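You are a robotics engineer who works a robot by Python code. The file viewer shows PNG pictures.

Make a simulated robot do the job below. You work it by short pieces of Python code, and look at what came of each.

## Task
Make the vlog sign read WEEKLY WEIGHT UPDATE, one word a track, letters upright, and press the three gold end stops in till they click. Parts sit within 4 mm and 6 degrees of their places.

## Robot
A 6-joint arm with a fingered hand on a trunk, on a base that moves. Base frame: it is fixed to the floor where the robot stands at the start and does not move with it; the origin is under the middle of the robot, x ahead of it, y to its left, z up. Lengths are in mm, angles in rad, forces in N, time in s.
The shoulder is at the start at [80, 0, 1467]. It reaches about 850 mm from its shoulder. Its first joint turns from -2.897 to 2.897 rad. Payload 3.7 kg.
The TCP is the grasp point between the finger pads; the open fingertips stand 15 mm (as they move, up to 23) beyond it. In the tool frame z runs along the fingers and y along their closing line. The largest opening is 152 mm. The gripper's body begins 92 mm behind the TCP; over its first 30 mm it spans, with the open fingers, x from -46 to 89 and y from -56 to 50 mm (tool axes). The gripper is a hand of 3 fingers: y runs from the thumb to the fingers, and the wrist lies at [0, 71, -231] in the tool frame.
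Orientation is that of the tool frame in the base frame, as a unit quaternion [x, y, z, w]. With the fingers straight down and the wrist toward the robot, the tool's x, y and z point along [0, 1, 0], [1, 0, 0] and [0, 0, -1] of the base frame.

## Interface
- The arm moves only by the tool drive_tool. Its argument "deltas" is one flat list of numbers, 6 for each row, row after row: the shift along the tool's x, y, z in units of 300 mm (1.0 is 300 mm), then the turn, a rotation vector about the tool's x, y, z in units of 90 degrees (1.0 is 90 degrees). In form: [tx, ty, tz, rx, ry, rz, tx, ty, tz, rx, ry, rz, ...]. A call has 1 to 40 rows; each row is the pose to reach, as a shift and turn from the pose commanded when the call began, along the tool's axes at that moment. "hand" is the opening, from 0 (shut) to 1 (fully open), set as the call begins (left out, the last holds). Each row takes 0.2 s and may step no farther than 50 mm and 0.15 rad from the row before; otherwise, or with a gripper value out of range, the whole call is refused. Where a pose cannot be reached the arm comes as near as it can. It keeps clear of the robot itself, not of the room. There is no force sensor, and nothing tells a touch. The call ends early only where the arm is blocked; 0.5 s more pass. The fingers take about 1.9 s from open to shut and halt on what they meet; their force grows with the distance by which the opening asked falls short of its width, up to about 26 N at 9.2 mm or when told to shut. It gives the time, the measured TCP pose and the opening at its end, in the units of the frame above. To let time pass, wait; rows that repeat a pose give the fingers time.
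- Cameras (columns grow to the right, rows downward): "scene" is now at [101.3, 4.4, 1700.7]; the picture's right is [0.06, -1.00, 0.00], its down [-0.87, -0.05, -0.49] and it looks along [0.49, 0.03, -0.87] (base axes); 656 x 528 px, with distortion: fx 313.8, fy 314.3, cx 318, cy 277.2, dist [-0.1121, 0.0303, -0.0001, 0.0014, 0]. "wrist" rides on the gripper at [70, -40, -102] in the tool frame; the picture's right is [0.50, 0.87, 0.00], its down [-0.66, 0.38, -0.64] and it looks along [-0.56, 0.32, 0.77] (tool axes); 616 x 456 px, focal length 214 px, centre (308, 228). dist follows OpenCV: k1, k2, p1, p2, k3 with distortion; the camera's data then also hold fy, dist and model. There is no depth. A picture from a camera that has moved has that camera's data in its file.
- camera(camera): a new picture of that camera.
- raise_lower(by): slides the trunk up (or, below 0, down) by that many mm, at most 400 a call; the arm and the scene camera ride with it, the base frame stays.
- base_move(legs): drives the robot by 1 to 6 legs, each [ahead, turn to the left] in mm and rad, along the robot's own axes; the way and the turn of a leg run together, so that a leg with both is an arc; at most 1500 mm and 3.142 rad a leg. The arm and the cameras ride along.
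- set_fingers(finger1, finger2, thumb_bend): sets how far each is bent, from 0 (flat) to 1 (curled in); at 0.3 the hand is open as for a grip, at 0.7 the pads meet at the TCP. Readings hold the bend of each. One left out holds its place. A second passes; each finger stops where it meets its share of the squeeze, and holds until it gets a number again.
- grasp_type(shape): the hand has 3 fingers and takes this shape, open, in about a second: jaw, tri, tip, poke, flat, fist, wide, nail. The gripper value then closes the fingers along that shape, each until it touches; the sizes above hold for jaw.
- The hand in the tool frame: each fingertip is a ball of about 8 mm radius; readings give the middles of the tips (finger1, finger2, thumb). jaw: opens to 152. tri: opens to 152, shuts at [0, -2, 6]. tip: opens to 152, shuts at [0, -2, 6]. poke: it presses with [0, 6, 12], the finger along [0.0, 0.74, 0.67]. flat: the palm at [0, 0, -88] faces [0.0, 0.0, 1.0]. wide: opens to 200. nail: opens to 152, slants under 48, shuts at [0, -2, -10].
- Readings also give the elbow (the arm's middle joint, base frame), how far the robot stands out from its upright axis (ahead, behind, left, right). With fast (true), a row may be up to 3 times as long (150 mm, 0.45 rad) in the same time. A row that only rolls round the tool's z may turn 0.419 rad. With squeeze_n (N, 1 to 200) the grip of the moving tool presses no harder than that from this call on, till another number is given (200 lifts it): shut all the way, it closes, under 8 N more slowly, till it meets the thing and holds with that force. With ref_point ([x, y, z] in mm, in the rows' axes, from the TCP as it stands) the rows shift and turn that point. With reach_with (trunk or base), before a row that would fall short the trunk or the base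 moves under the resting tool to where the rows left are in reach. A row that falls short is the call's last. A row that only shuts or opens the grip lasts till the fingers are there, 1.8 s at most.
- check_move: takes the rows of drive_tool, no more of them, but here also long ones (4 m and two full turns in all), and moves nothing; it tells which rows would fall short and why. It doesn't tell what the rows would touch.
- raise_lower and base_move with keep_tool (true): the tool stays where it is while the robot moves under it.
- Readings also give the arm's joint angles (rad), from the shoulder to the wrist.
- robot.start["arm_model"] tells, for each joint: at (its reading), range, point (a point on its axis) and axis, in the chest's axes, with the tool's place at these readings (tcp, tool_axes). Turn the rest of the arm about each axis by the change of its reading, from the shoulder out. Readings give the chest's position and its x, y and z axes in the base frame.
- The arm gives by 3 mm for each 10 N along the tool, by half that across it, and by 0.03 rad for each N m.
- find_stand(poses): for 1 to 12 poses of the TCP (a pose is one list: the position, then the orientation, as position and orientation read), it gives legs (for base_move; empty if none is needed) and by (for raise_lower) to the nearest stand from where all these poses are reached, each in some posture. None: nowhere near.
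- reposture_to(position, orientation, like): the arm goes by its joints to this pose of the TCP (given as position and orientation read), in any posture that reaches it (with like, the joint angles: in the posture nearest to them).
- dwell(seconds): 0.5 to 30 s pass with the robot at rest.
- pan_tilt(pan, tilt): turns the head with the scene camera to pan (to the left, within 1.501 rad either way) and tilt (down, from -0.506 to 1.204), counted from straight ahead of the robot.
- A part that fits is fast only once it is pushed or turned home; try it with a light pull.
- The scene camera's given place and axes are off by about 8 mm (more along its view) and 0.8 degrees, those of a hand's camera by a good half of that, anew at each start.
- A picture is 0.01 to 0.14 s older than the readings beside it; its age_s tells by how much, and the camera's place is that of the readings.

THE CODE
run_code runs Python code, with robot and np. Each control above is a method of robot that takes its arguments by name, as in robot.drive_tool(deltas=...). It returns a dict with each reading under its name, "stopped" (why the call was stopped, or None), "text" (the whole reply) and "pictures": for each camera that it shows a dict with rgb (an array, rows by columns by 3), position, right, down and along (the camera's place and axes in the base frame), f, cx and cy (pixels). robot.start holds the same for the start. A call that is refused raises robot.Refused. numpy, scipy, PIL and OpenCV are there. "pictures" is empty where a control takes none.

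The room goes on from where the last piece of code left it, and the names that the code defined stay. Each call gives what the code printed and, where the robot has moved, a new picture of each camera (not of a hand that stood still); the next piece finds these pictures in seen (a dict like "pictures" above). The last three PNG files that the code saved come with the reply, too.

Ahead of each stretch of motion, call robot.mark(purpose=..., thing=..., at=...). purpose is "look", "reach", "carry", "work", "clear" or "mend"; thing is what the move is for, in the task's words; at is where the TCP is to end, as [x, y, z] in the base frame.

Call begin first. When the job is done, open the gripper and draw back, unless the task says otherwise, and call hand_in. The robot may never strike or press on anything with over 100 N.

Request:
begin()

```text
The code runs in /workdir/runs/start0.
time: 0.0
position: [314.1, 388.6, 958.0]
orientation: [0.707, 0.707, 0.001, 0.0]
grip_width: 151.5
shape: jaw
bend: [0.3, 0.3, 0.3]
fingertips: [[73.1, 41.4, 5.4], [-73.3, 42.2, 5.8], [0.7, -84.5, 6.3]]
joint angles: [-0.906, 0.637, 0.0, 0.969, 0.592, -2.007, 1.051]
elbow: [224.6, 180.8, 1216.3]
trunk travel left (down, up): [-827.0, 13.0]
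robot x, y, heading: [1.3, -1.3, -0.002]
stands out: [446.0, 268.0, 484.0, 304.0]
chest position: [0.9, 0.6, 1466.4]
chest axes: [[1.0, 0.0, 0.0], [0.0, 1.0, -0.0001], [0.0, 0.0001, 1.0]]
head pan, tilt: [0.059, 1.054]
at 0 s; pictures: scene, wrist
```

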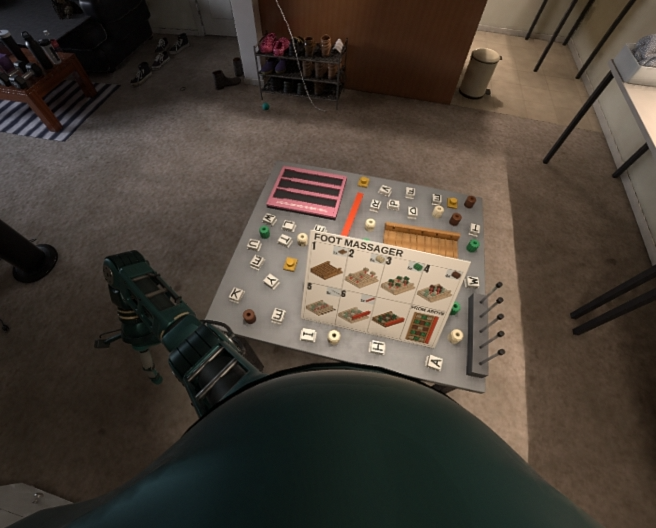

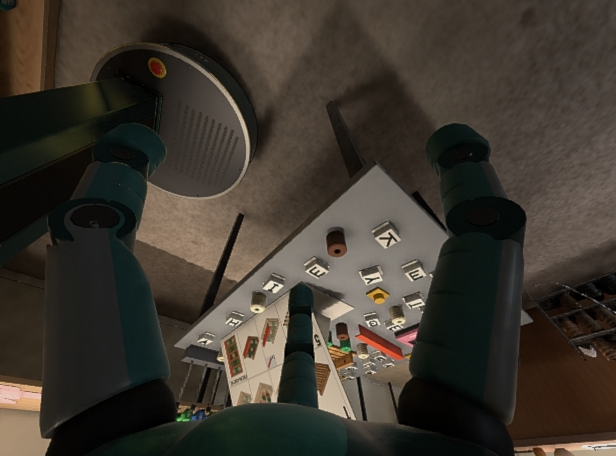

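```python
import numpy as np, cv2, json
from PIL import Image
s=robot.start
print(s.keys())
for k,v in s.items():
    if k not in('pictures','text'): print(k,v)
for n,p in s['pictures'].items():
    print(n,{k:(v if k!='rgb' else v.shape) for k,v in p.items()})
im=s['pictures']['scene']['rgb']
Image.fromarray(im[150:410,190:520]).resize((1650,1300),Image.LANCZOS).save('a.png')
```

```text
dict_keys(['stopped', 'text', 'time', 'position', 'orientation', 'grip_width', 'shape', 'bend', 'fingertips', 'joint angles', 'elbow', 'trunk travel left (down, up)', 'robot x, y, heading', 'stands out', 'chest position', 'chest axes', 'head pan, tilt', 'pictures', 'arm_model'])
stopped None
time 0.0
position [314.1, 388.6, 958.0]
orientation [0.707, 0.707, 0.001, 0.0]
grip_width 151.5
shape jaw
bend [0.3, 0.3, 0.3]
fingertips [[73.1, 41.4, 5.4], [-73.3, 42.2, 5.8], [0.7, -84.5, 6.3]]
joint angles [-0.906, 0.637, 0.0, 0.969, 0.592, -2.007, 1.051]
elbow [224.6, 180.8, 1216.3]
trunk travel left (down, up) [-827.0, 13.0]
robot x, y, heading [1.3, -1.3, -0.002]
stands out [446.0, 268.0, 484.0, 304.0]
chest position [0.9, 0.6, 1466.4]
chest axes [[1.0, 0.0, 0.0], [0.0, 1.0, -0.0001], [0.0, 0.0001, 1.0]]
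head pan, tilt [0.059, 1.054]
arm_model {'at': [-0.90513, 0.63722, 0.0, 0.96813, 0.59202, -2.00783, 1.05034], 'range': [[-2.86234, 2.86234], [-1.15192, 2.16421], [0.0, 0.0], [0.03491, 2.56563], [-2.86234, 2.86234], [-2.00713, 0.95993], [-3.00197, 3.00197]], 'point': [[80.0, -0.2, 98.3], [80.0, -0.2, 0.1], [117.6, 47.7, -82.2], [222.8, 181.7, -253.4], [275.2, 248.5, -285.5], [385.1, 388.4, -279.3], [340.1, 388.4, -333.0]], 'axis': [[0.0, 0.0001, -1.0], [0.7865, -0.6176, -0.0001], [0.0, 0.0, 0.0], [0.7865, -0.6176, -0.0001], [0.6172, 0.786, 0.0347], [0.6646, -0.4973, -0.5577], [-0.6428, 0.0001, -0.7661]], 'slides': [False, False, False, False, False, False, False], 'tcp': [314.4, 388.4, -509.9], 'tool_axes': [[0.0, 1.0, 0.0001], [1.0, 0.0, 0.0], [0.0, 0.0001, -1.0]]}
scene {'position': array([ 101.3,    4.4, 1700.7]), 'right': array([ 5.850e-02, -9.983e-01,  1.000e-04]), 'down': array([-0.8676, -0.0509, -0.4947]), 'along': array([ 0.4938,  0.0288, -0.8691]), 'f': 313.8, 'cx': 318.0, 'cy': 277.2, 'fy': 314.3, 'dist': array([-1.121e-01,  3.030e-02, -1.000e-04,  1.400e-03,  0.000e+00]), 'model': 'radial', 'age_s': 0.024, 'rgb': (528, 656, 3)}
wrist {'position': array([ 274.3,  458.7, 1058.3]), 'right': array([ 0.8667,  0.4988, -0.0011]), 'down': array([ 0.3823, -0.663 ,  0.6437]), 'along': array([ 0.3203, -0.5583, -0.7653]), 'f': 213.9, 'cx': 308.0, 'cy': 228.0, 'age_s': 0.02, 'rgb': (456, 616, 3)}
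at 0 s; pictures: a.png
```

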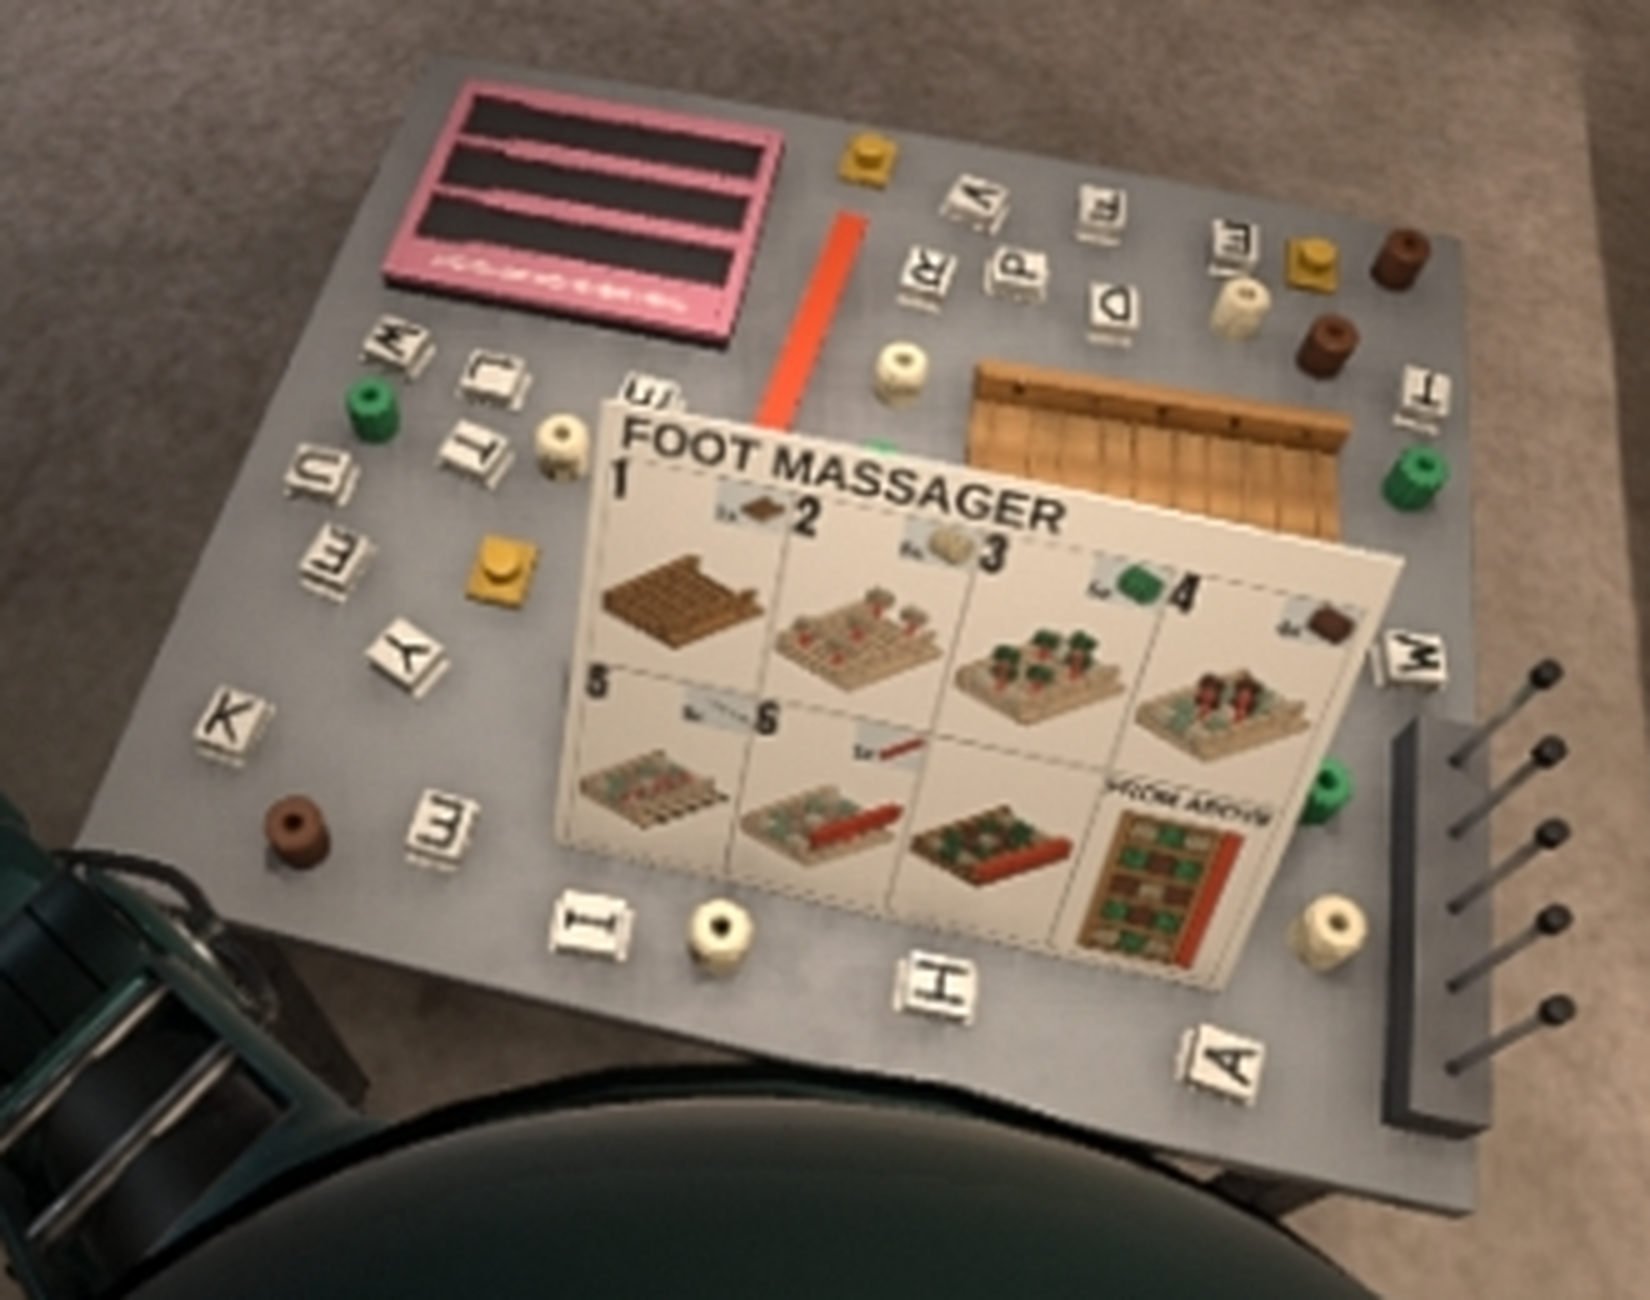

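```python
S0=s['pictures']['scene']; W0=s['pictures']['wrist']
Image.fromarray(W0['rgb'][150:420,170:470]).resize((1500,1350),Image.LANCZOS).save('a.png')
Image.fromarray(S0['rgb'][155:235,255:365]).resize((1540,1120),Image.BICUBIC).save('b.png')
def ray(p,uv):
    uv=np.array(uv,float).reshape(-1,2)
    fy=p.get('fy',p['f'])
    K=np.array([[p['f'],0,p['cx']],[0,fy,p['cy']],[0,0,1]])
    if 'dist' in p:
        n=cv2.undistortPointsIter(uv.reshape(-1,1,2),K,np.array(p['dist']),None,None,(3,50,1e-9)).reshape(-1,2)
    else: n=(uv-[p['cx'],p['cy']])/[p['f'],fy]
    d=n[:,:1]*p['right']+n[:,1:]*p['down']+p['along']
    return d/np.linalg.norm(d,axis=1,keepdims=True)
def proj(p,X):
    X=np.array(X,float).reshape(-1,3)-p['position']
    x=X@p['right'];y=X@p['down'];z=X@p['along']
    x=x/z;y=y/z
    if 'dist' in p:
        k1,k2,p1,p2,k3=p['dist'];r2=x*x+y*y;f=1+k1*r2+k2*r2*r2+k3*r2**3
        x,y=x*f+2*p1*x*y+p2*(r2+2*x*x),y*f+p1*(r2+2*y*y)+2*p2*x*y
    return np.stack([x*p['f']+p['cx'],y*p.get('fy',p['f'])+p['cy']],1)
def onz(p,uv,z):
    d=ray(p,uv);t=(z-p['position'][2])/d[:,2]
    return p['position']+d*t[:,None]
def tri(obs):
    A=np.zeros((3,3));b=np.zeros(3)
    for p,uv in obs:
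        d=ray(p,uv)[0];M=np.eye(3)-np.outer(d,d);A+=M;b+=M@p['position']
    X=np.linalg.solve(A,b)
    return X,[np.round(proj(p,X)[0]-uv,1) for p,uv in obs]
def sa(x,y): return (190+x/5-.5,150+y/5-.5)
for a,b in [(sa(230,718),(386,234)),(sa(293,822),(339,250)),(sa(440,822),(316,268)),(sa(405,653),(371,275)),(sa(590,922),(274,284))]:
    print(tri([(S0,a),(W0,b)]))
```

```text
(array([544.32221325, 303.62909861, 762.82365187]), [array([1.1, 3.3]), array([6.1, 2.5])])
(array([467.36753475, 245.14170495, 789.53409183]), [array([0.3, 1.8]), array([2.8, 1.4])])
(array([478.3732521 , 155.39345046, 765.77937536]), [array([0.4, 3.1]), array([4.1, 2.4])])
(array([602.472013  , 192.74173632, 761.33041618]), [array([1., 3.]), array([4.7, 2.2])])
(array([421.2746731 ,  55.6747926 , 763.71811201]), [array([0.1, 2.2]), array([2.5, 1.5])])
at 0 s; pictures: a.png, b.png
```

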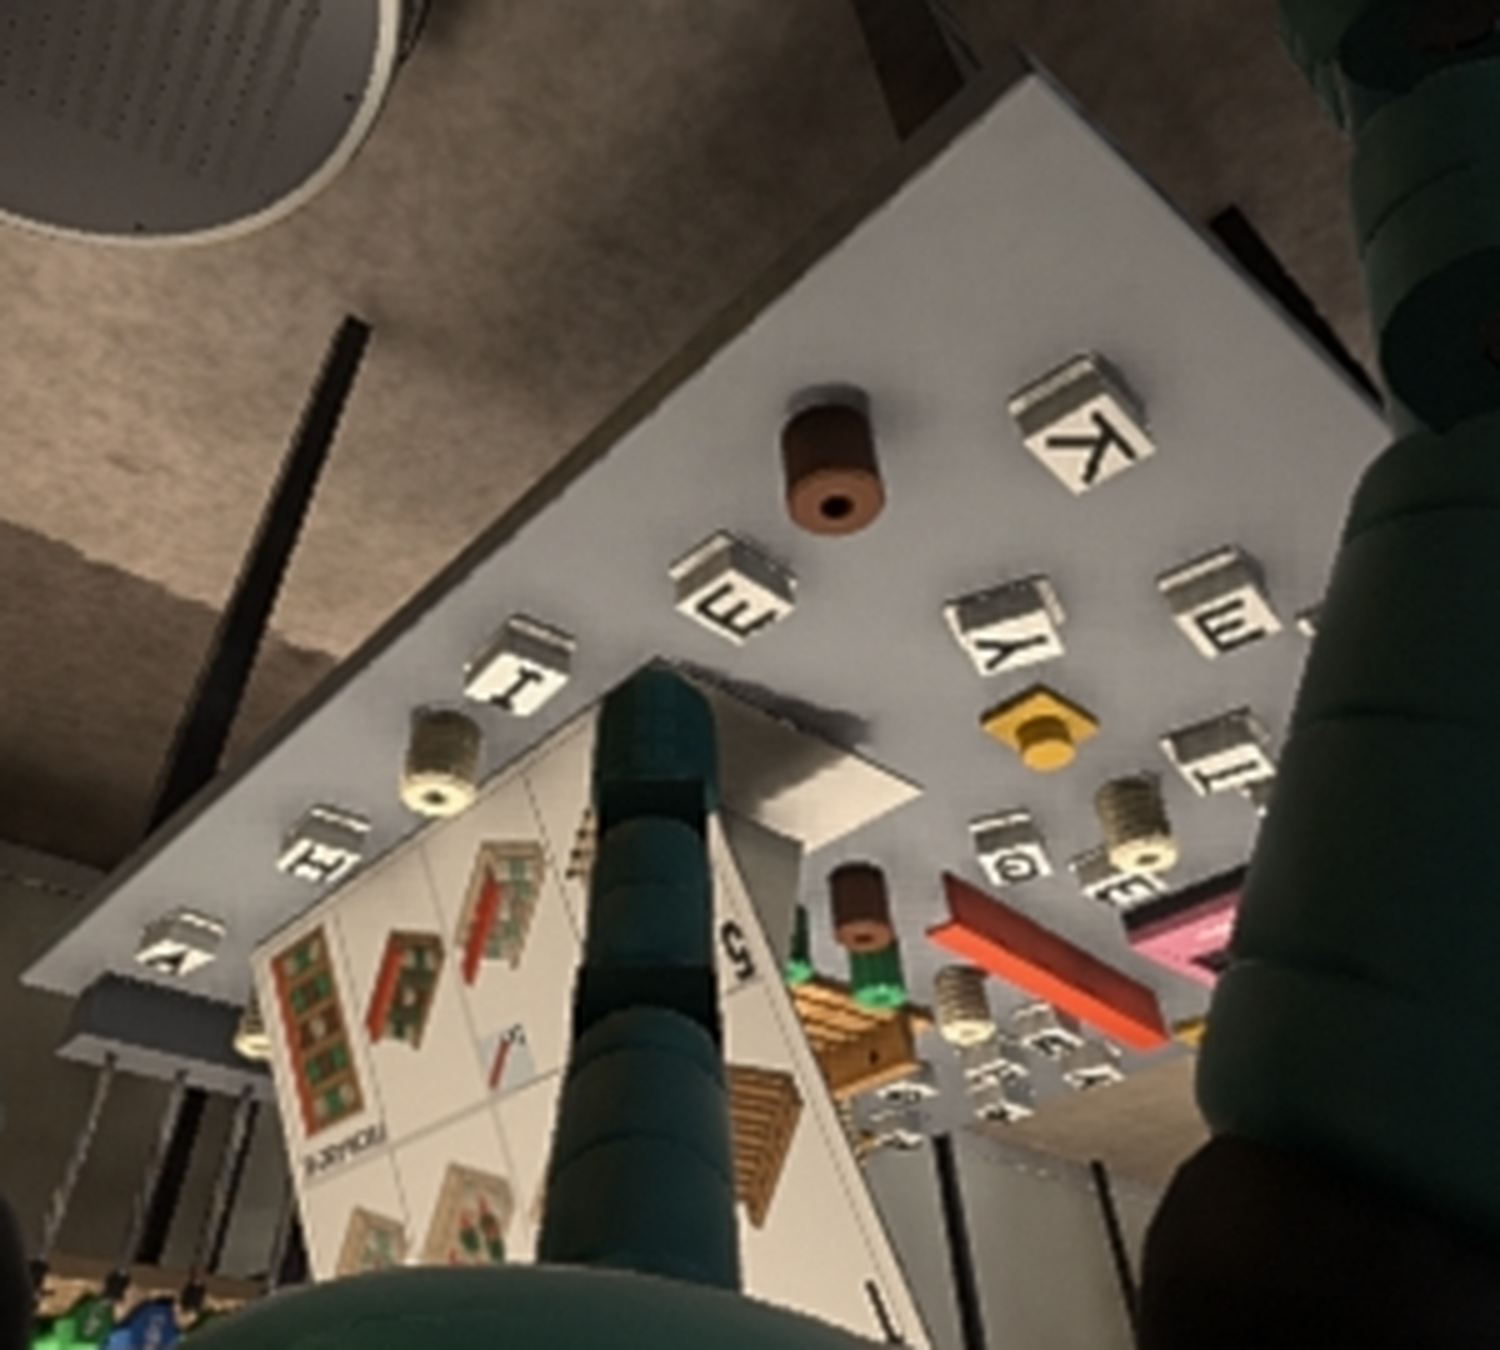

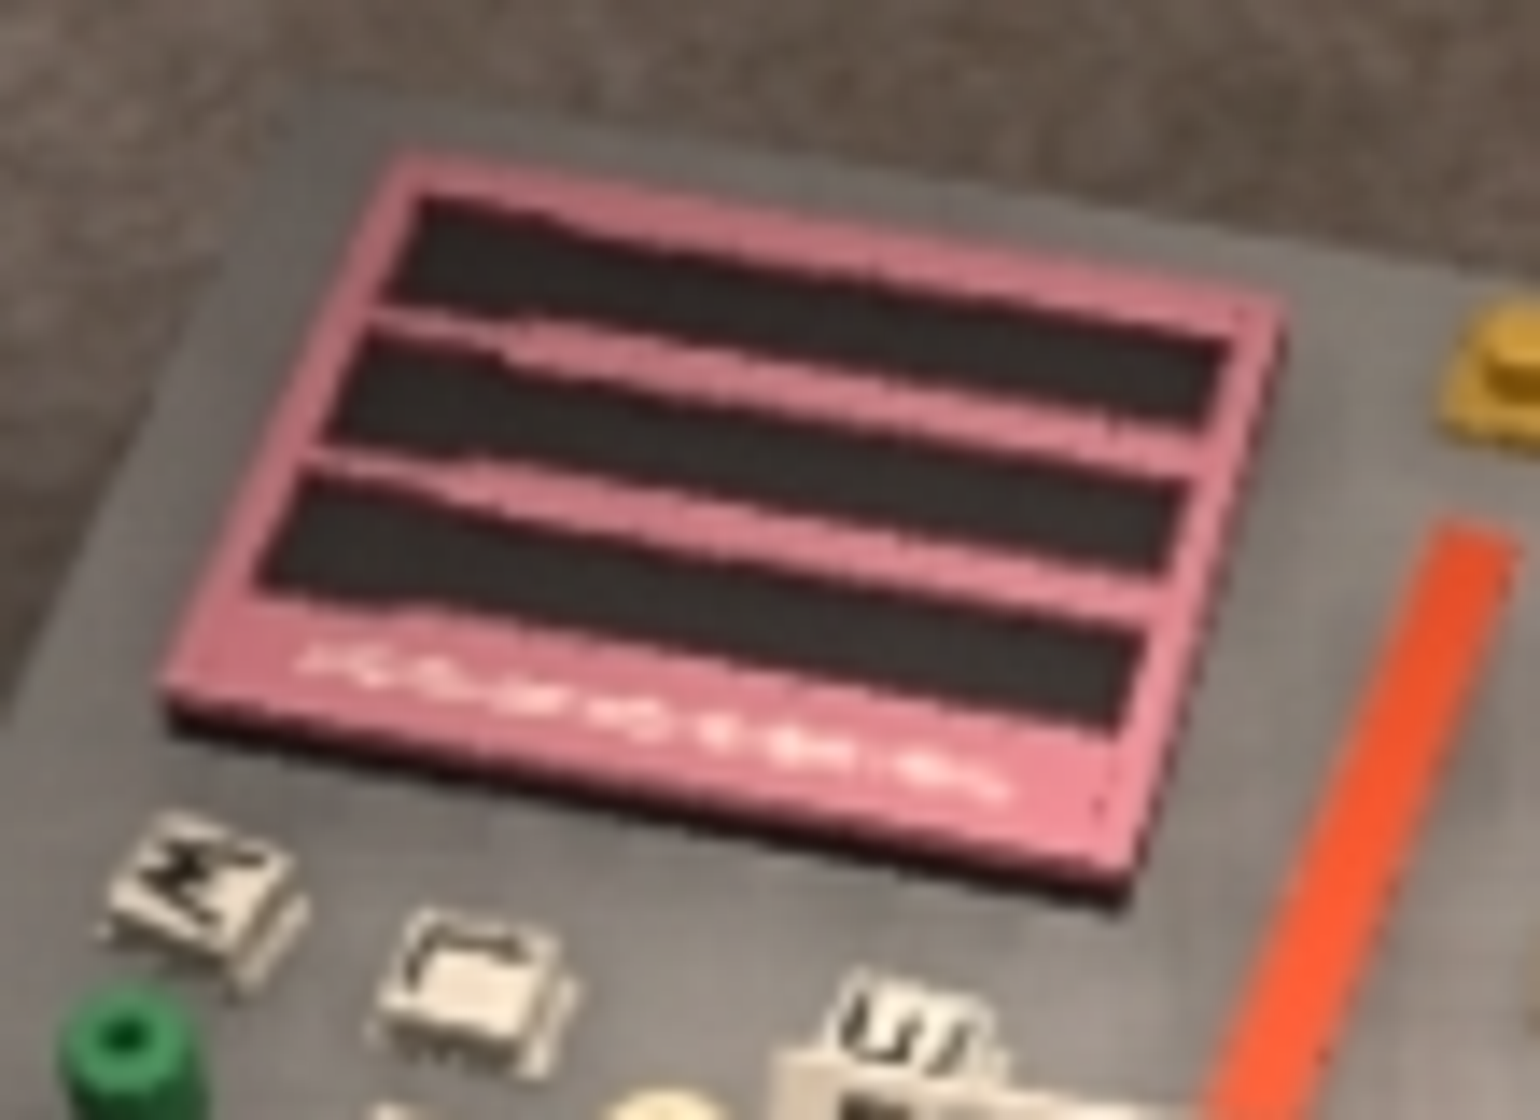

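```python
def topview(p,z,x0,x1,y0,y1,sc,interp=cv2.INTER_CUBIC,grid=50):
    xs=np.arange(x1,x0,-1/sc);ys=np.arange(y1,y0,-1/sc)
    Y,X=np.meshgrid(ys,xs)
    P=np.stack([X.ravel(),Y.ravel(),np.full(X.size,z)],1)
    uv=proj(p,P).astype(np.float32).reshape(X.shape+(2,))
    behind=((P-p['position'])@p['along']<=1).reshape(X.shape)
    uv[behind]=-10
    o=cv2.remap(np.ascontiguousarray(p['rgb']),uv[...,0],uv[...,1],interp)
    if grid:
        for x in range(int(np.ceil(x0/grid))*grid,int(x1),grid):
            r=int((x1-x)*sc);cv2.line(o,(0,r),(12,r),(0,255,255),1);cv2.putText(o,str(x),(14,r+4),0,.45,(0,255,255),1)
            for y in range(int(np.ceil(y0/grid))*grid,int(y1),grid):
                c=int((y1-y)*sc);cv2.circle(o,(c,r),1,(0,255,255),-1)
        for y in range(int(np.ceil(y0/grid))*grid,int(y1),grid):
            c=int((y1-y)*sc);cv2.line(o,(c,0),(c,12),(0,255,255),1);cv2.putText(o,str(y),(c-14,26),0,.45,(0,255,255),1)
    return o
def save(a,n='a.png'): Image.fromarray(a).save(n)
save(topview(S0,763,250,1200,-550,450,1.5))
```

```text
at 0 s; pictures: a.png
```

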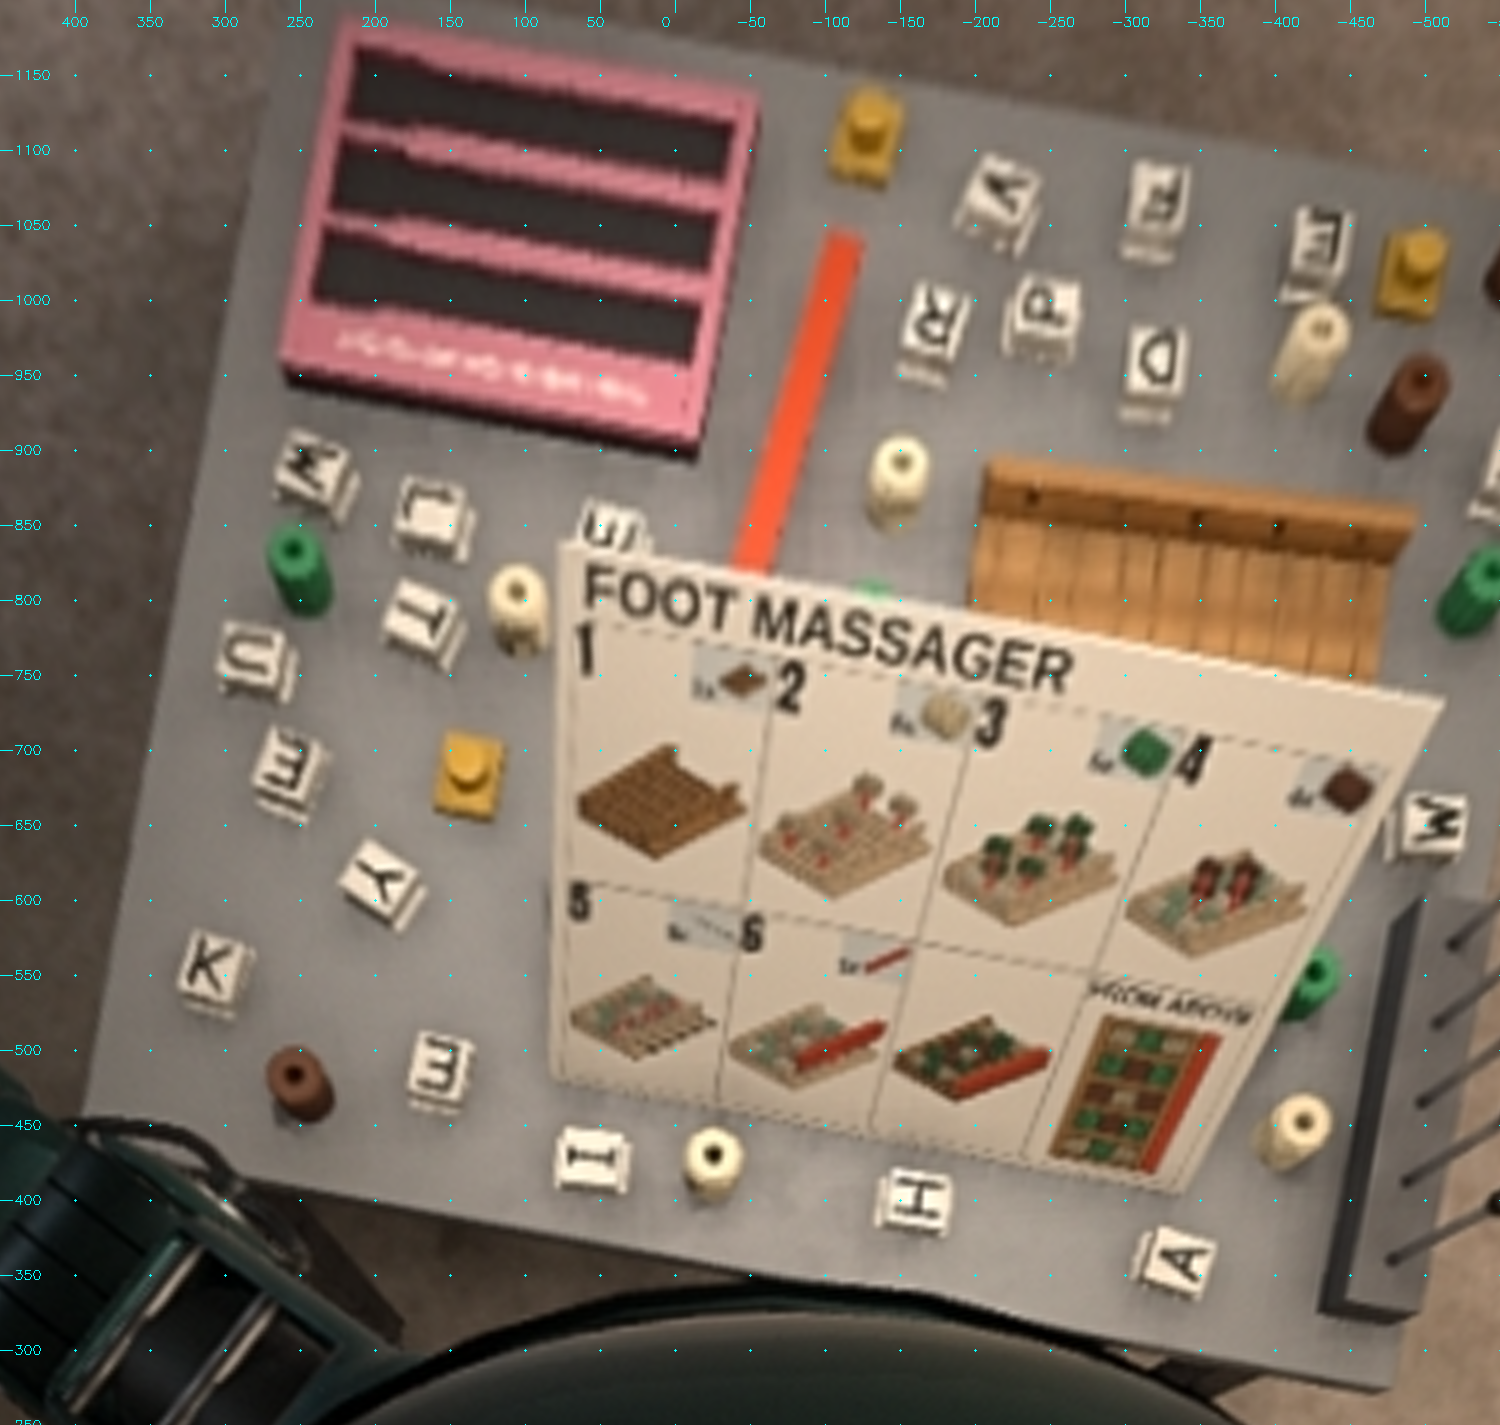

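```python
o=topview(S0,0,-300,3200,-2000,2200,0.35,grid=250)
tc=np.array([onz(S0,sa(*q),745)[0] for q in [(435,60),(1465,240),(1475,1215),(70,850)]]);print(tc)
pts=np.array([[(2200-y)*.35,(3200-x)*.35] for x,y,z in tc]).astype(np.int32)
cv2.polylines(o,[pts],True,(255,0,0),2)
save(o)
am=s['arm_model']
for i in range(7): print(i,am['at'][i],am['range'][i],am['point'][i],am['axis'][i])
```

```text
[[1234.63816266  259.38494982  745.        ]
 [1075.76203108 -641.80838542  745.        ]
 [ 275.99466541 -486.33048134  745.        ]
 [ 461.51266057  405.22428995  745.        ]]
0 -0.90513 [-2.86234, 2.86234] [80.0, -0.2, 98.3] [0.0, 0.0001, -1.0]
1 0.63722 [-1.15192, 2.16421] [80.0, -0.2, 0.1] [0.7865, -0.6176, -0.0001]
2 0.0 [0.0, 0.0] [117.6, 47.7, -82.2] [0.0, 0.0, 0.0]
3 0.96813 [0.03491, 2.56563] [222.8, 181.7, -253.4] [0.7865, -0.6176, -0.0001]
4 0.59202 [-2.86234, 2.86234] [275.2, 248.5, -285.5] [0.6172, 0.786, 0.0347]
5 -2.00783 [-2.00713, 0.95993] [385.1, 388.4, -279.3] [0.6646, -0.4973, -0.5577]
6 1.05034 [-3.00197, 3.00197] [340.1, 388.4, -333.0] [-0.6428, 0.0001, -0.7661]
at 0 s; pictures: a.png
```

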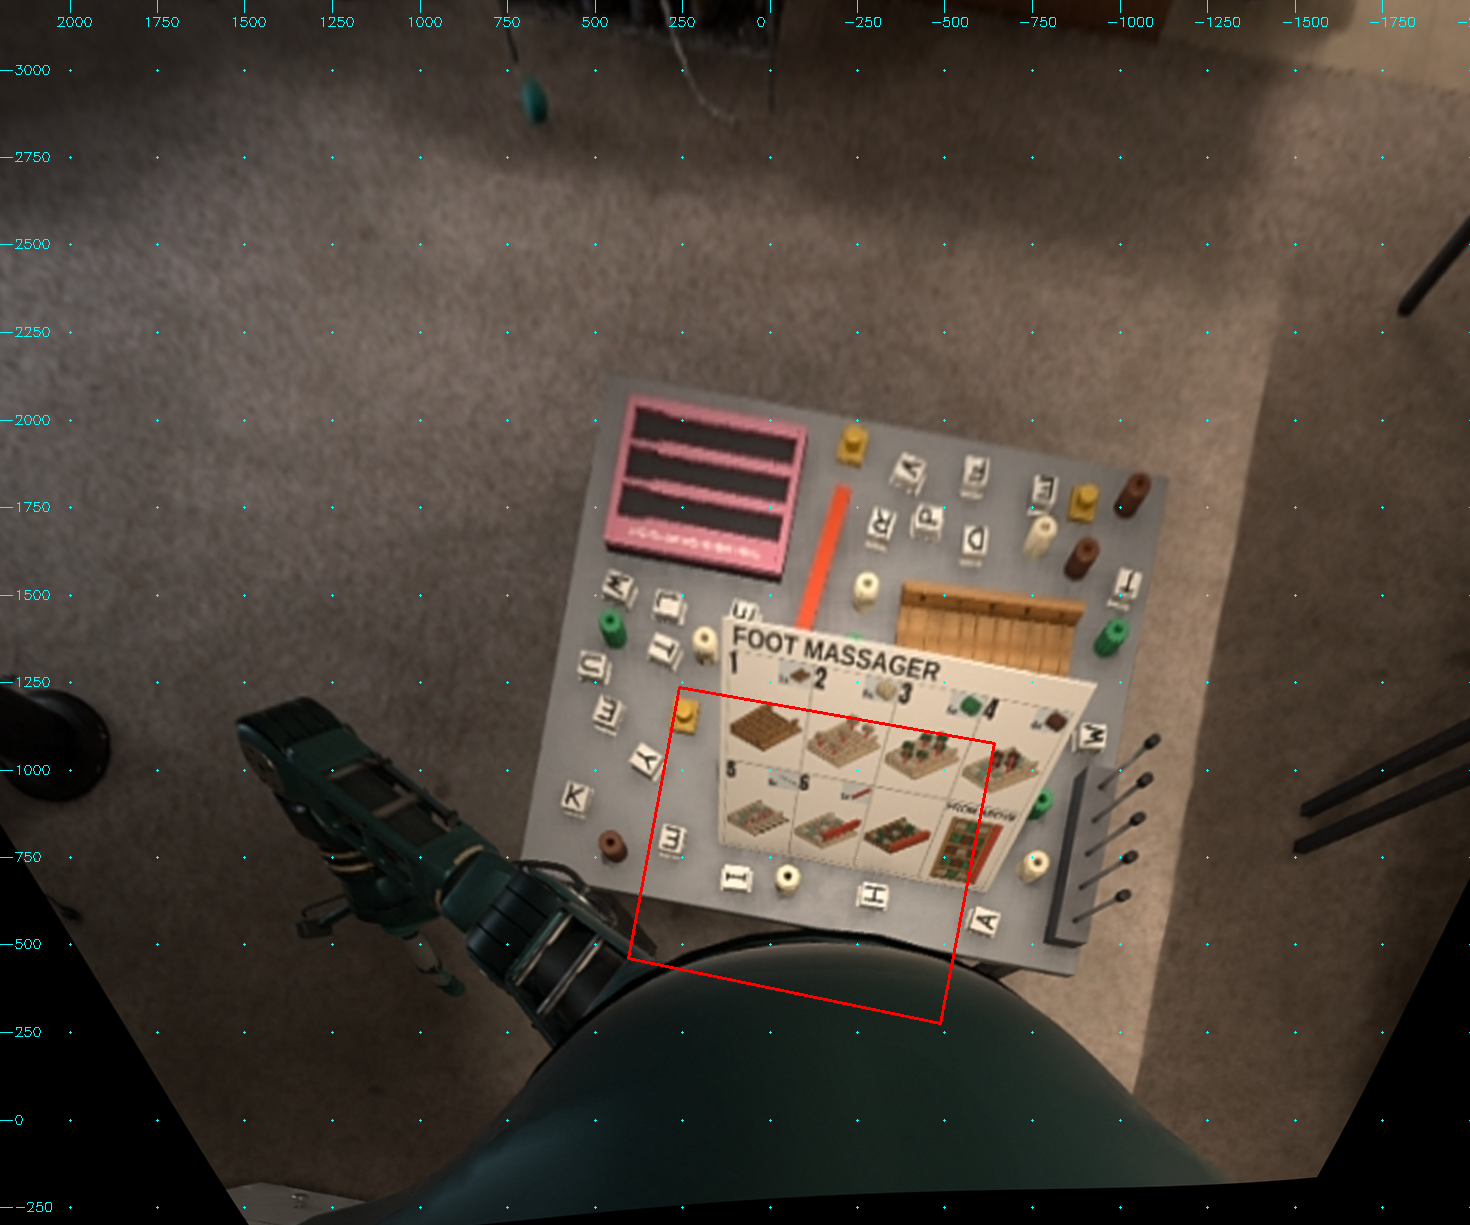

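```python
im=W0['rgb'].astype(float)
g=(255*(im/255)**0.5).astype(np.uint8)
save(np.array(Image.fromarray(g[0:340,0:460]).resize((1610,1190),Image.BICUBIC)))
W0g=dict(W0);W0g['rgb']=g
save(topview(W0g,200,-500,700,-700,600,1.0,grid=100),'b.png')
```

```text
at 0 s; pictures: a.png, b.png
```

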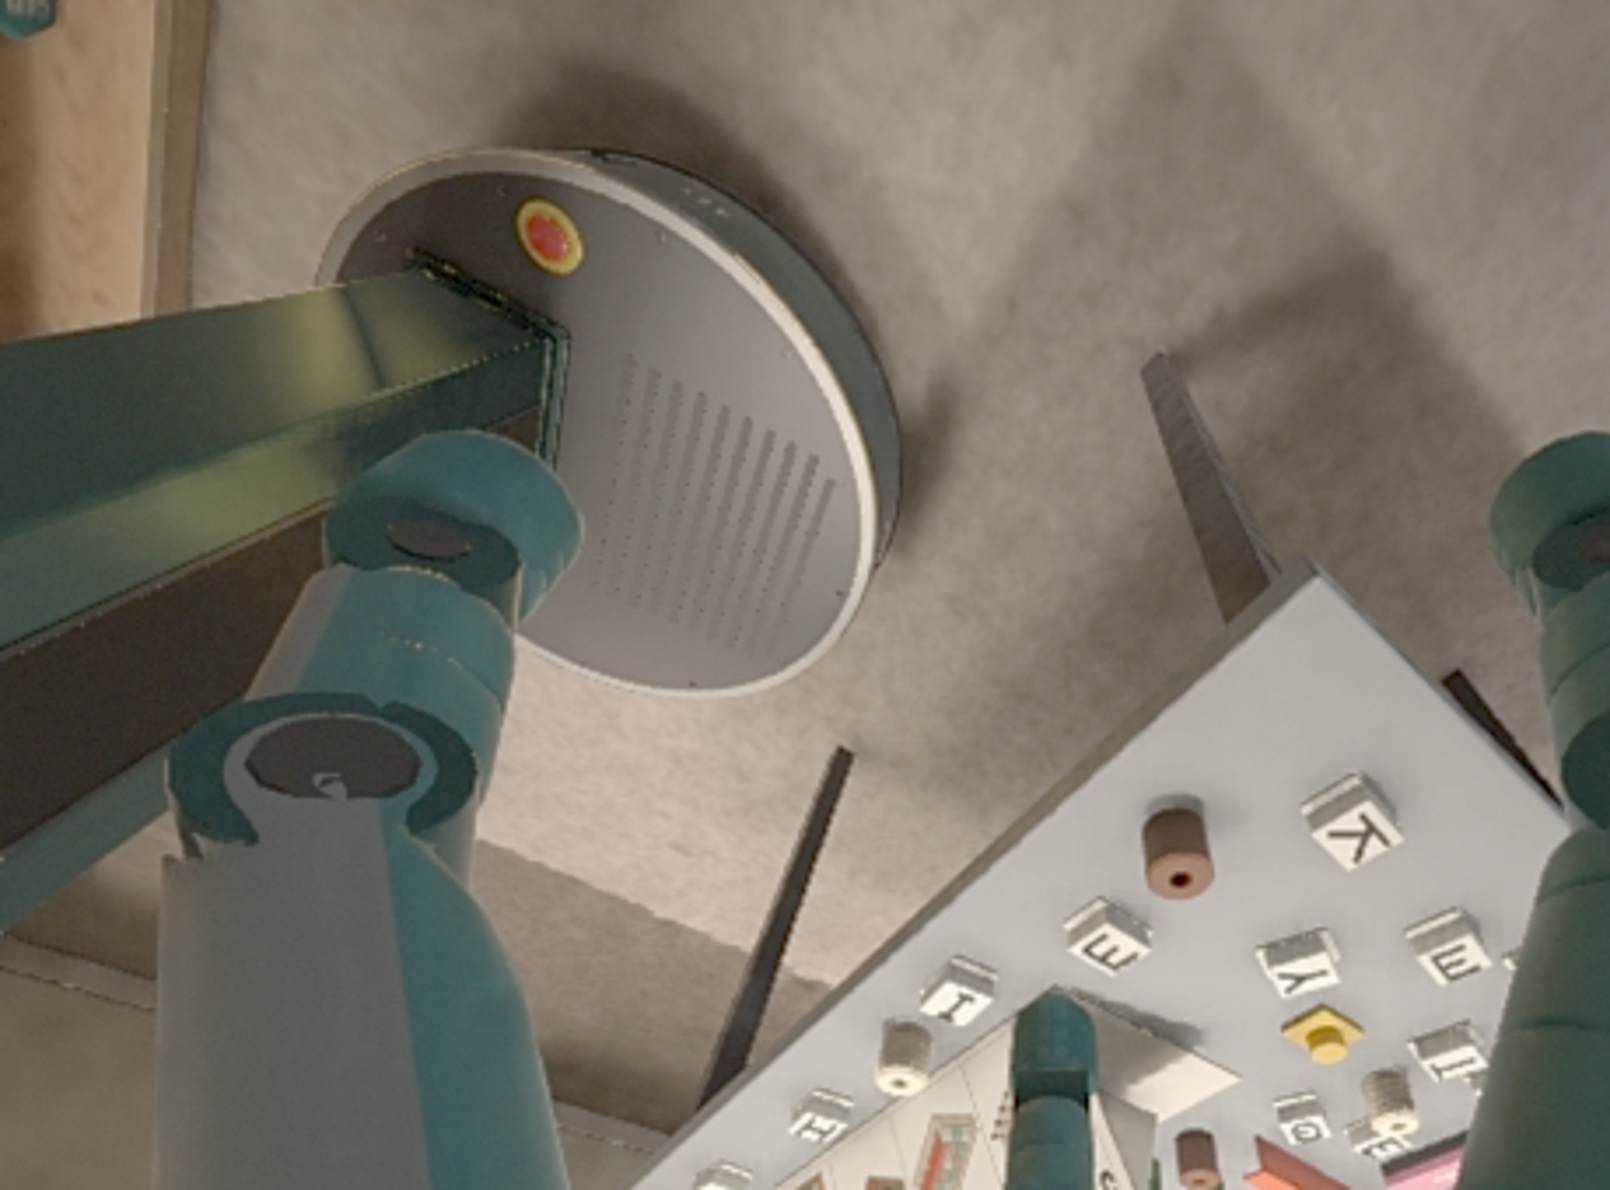

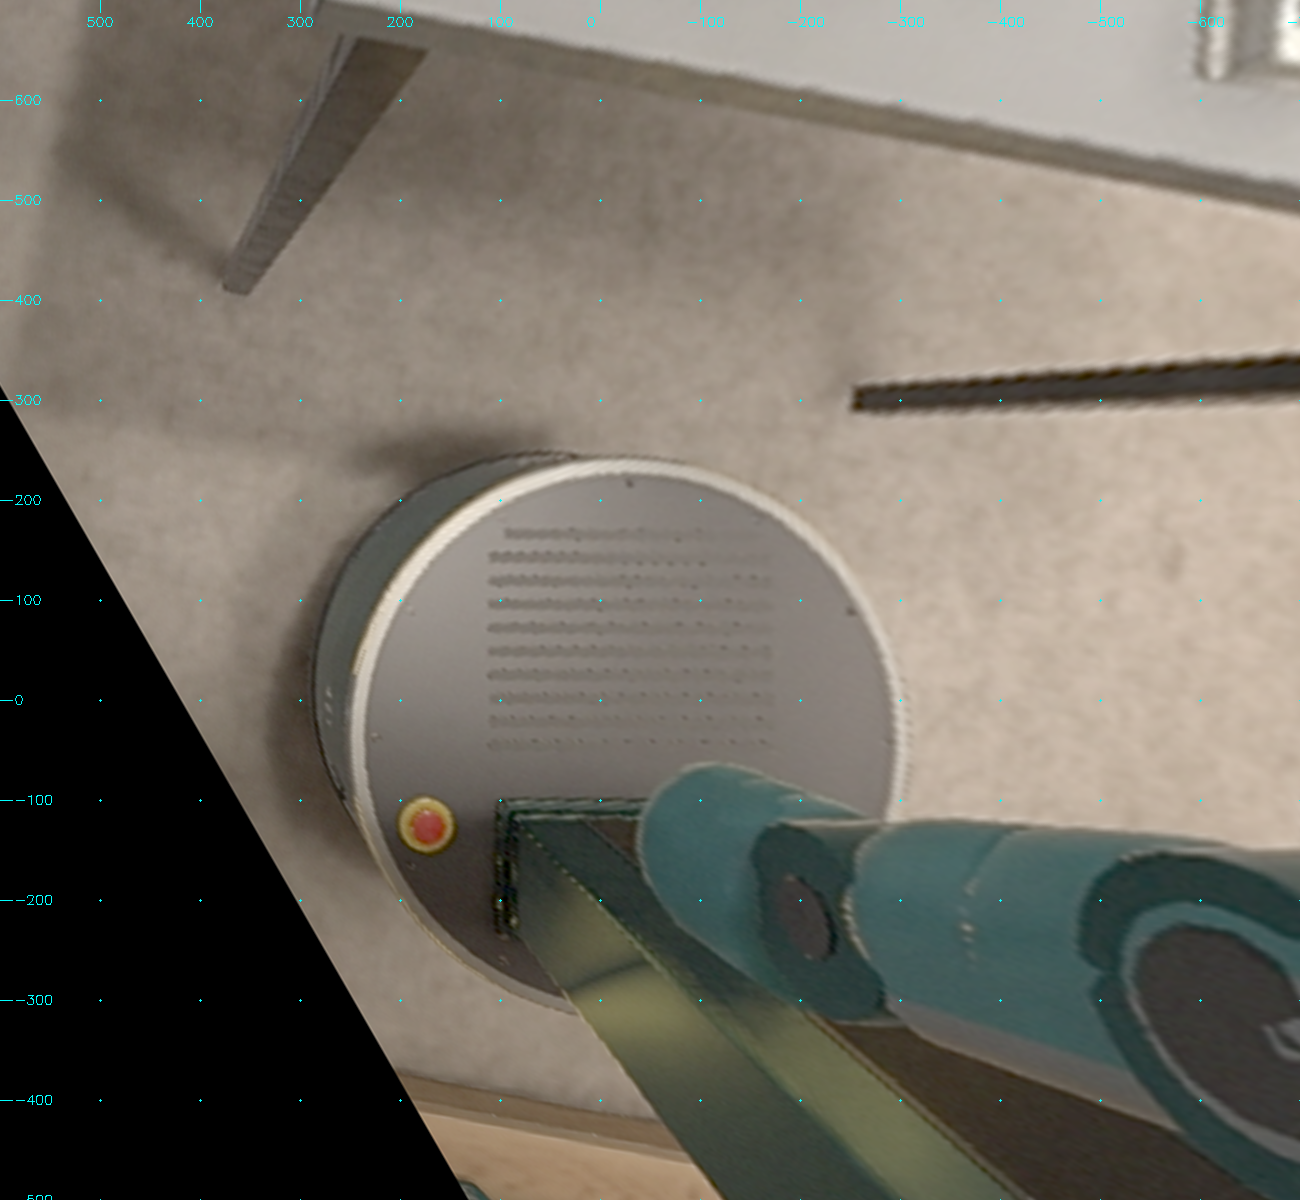

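```python
robot.mark(purpose="look",thing="floor to the left of the table",at=s['position'])
r=robot.pan_tilt(pan=1.0,tilt=0.95)
print(r['text'])
S1=robot.camera(camera='scene')['pictures']['scene']
o=topview(S1,0,-1200,2300,-600,2600,0.35,grid=250)
save(o)
for q in [(1155/3.5,355/3.5),(845/3.5,748/3.5),(1452/3.5,675/3.5)]: print(onz(W0,q,0))
print(onz(W0,(1312/3.5,573/3.5),745))
```

```text
time: 1.6
position: [314.1, 388.5, 958.0]
orientation: [0.707, 0.707, 0.001, 0.0]
grip_width: 151.5
shape: jaw
bend: [0.3, 0.3, 0.3]
fingertips: [[73.1, 41.4, 5.4], [-73.3, 42.2, 5.8], [0.7, -84.5, 6.3]]
joint angles: [-0.906, 0.637, 0.0, 0.969, 0.592, -2.007, 1.051]
elbow: [224.6, 180.8, 1216.3]
trunk travel left (down, up): [-827.0, 13.0]
robot x, y, heading: [1.3, -1.3, -0.002]
stands out: [446.0, 268.0, 484.0, 304.0]
chest position: [1.0, 0.6, 1466.4]
chest axes: [[1.0, 0.0, -0.0001], [0.0, 1.0, -0.0001], [0.0001, 0.0001, 1.0]]
head pan, tilt: [1.0, 0.951]
[[443.45522094 352.82544448   0.        ]]
[[ 307.08194454 -417.93786938    0.        ]]
[[1112.65694273  215.63227573    0.        ]]
[[429.88841483 392.34394514 745.        ]]
at 2 s; pictures: scene, wrist, a.png
```

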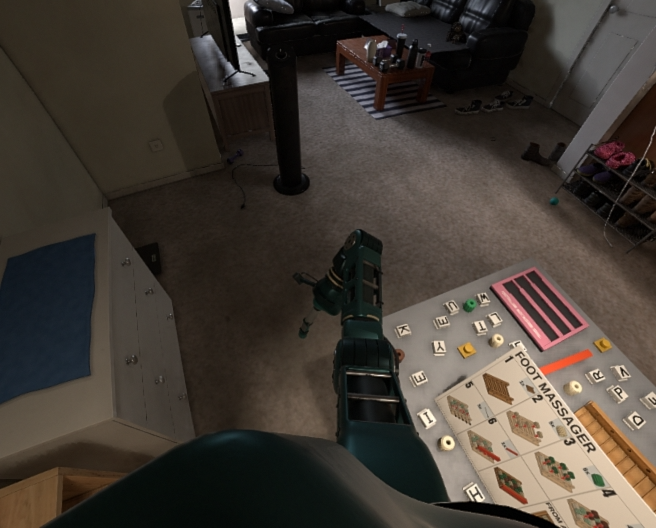

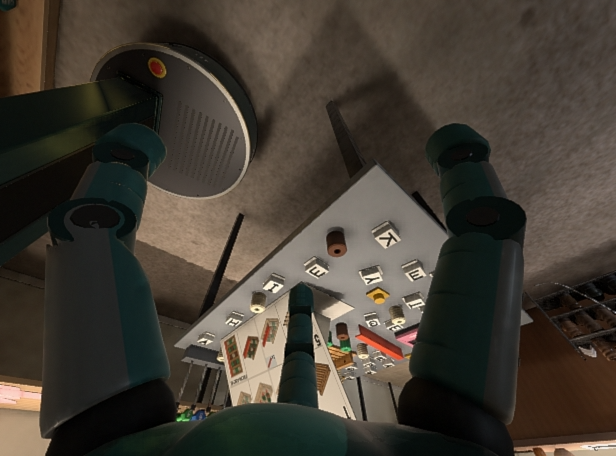

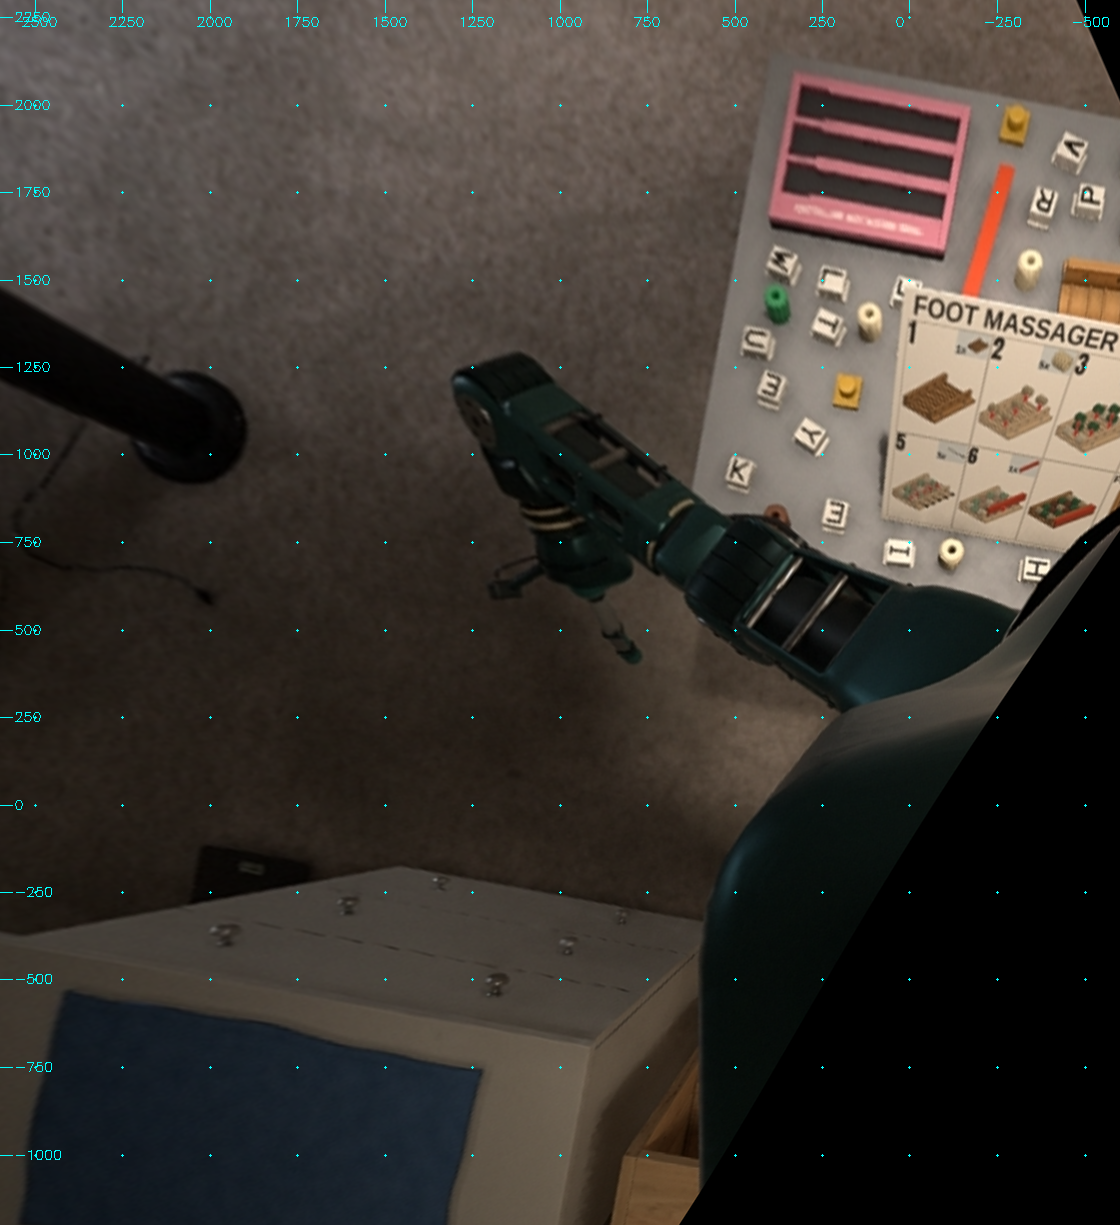

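```python
from scipy.spatial.transform import Rotation as Ro
TA=np.radians(-10.7);TC=np.array([440.,396.])
EU=np.array([np.cos(TA),np.sin(TA)]);EW=np.array([np.sin(TA),-np.cos(TA)])
def uw(p): d=np.array(p,float)[...,:2]-TC; return np.stack([d@EU,d@EW],-1)
def xy(u,w): return TC+u*EU+w*EW
def sim(p,legs,n=12):
    x,y,h=p;out=[]
    for a,t in legs:
        for i in range(n):
            x+=a/n*np.cos(h+t/n/2);y+=a/n*np.sin(h+t/n/2);h+=t/n;out.append((x,y,h))
    return np.array(out)
h1=np.pi/2+TA+0.035
legs=[[0,h1],[900,0],[380*(np.pi+.035)/2,-(np.pi+.035)/2],[380*(np.pi+.035)/2,-(np.pi+.035)/2]]
o=sim((0,0,0),legs)
print(np.round(uw(o[11::3])),np.degrees(o[-1,2]))
c,sn=np.cos(o[-1,2]),np.sin(o[-1,2])
end=[o[-1,0]+314*c-388.6*sn,o[-1,1]+314*sn+388.6*c,958];print(end)
robot.mark(purpose="reach",thing="letter tiles and the vlog sign",at=[float(v) for v in end])
r=robot.base_move(legs=[[float(a),float(b)] for a,b in legs]);print(r['text'])
robot.mark(purpose="look",thing="vlog sign and letter tiles",at=r['position'])
r=robot.pan_tilt(pan=0.1,tilt=1.0);print(r['text'])
```

```text
[[-359.  471.]
 [-367.  246.]
 [-375.   21.]
 [-382. -204.]
 [-390. -429.]
 [-366. -577.]
 [-286. -704.]
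 [-163. -790.]
 [ -17. -822.]
 [ 131. -795.]
 [ 256. -713.]
 [ 340. -589.]
 [ 370. -442.]] -100.70000000000002
[np.float64(1209.168580665771), np.float64(380.87593176548893), 958]
time: 18.2
position: [1190.0, 393.1, 955.7]
orientation: [0.995, -0.096, 0.0, -0.001]
grip_width: 151.5
shape: jaw
bend: [0.3, 0.3, 0.3]
fingertips: [[73.1, 41.4, 5.4], [-73.3, 42.2, 5.8], [0.7, -84.5, 6.3]]
joint angles: [-0.906, 0.639, 0.0, 0.965, 0.592, -2.007, 1.049]
elbow: [1004.1, 522.1, 1215.6]
trunk travel left (down, up): [-827.0, 13.0]
robot x, y, heading: [872.6, 777.3, -1.768]
stands out: [447.0, 268.0, 484.0, 304.0]
chest position: [867.9, 775.6, 1466.6]
chest axes: [[-0.19, -0.9818, -0.0005], [0.9818, -0.19, 0.0], [-0.0001, -0.0005, 1.0]]
head pan, tilt: [1.0, 0.951]
cut short: leg 3, 4
time: 19.8
position: [1190.2, 393.5, 955.8]
orientation: [0.995, -0.096, 0.0, -0.001]
grip_width: 151.5
shape: jaw
bend: [0.3, 0.3, 0.3]
fingertips: [[73.1, 41.4, 5.4], [-73.3, 42.2, 5.8], [0.7, -84.5, 6.3]]
joint angles: [-0.906, 0.639, 0.0, 0.965, 0.592, -2.005, 1.049]
elbow: [1004.1, 522.1, 1215.6]
trunk travel left (down, up): [-827.0, 13.0]
robot x, y, heading: [872.5, 777.2, -1.768]
stands out: [446.0, 268.0, 485.0, 304.0]
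chest position: [868.2, 775.3, 1467.2]
chest axes: [[-0.19, -0.9818, 0.0], [0.9818, -0.19, -0.0002], [0.0002, 0.0, 1.0]]
head pan, tilt: [0.098, 1.0]
at 20 s; pictures: scene, wrist
```

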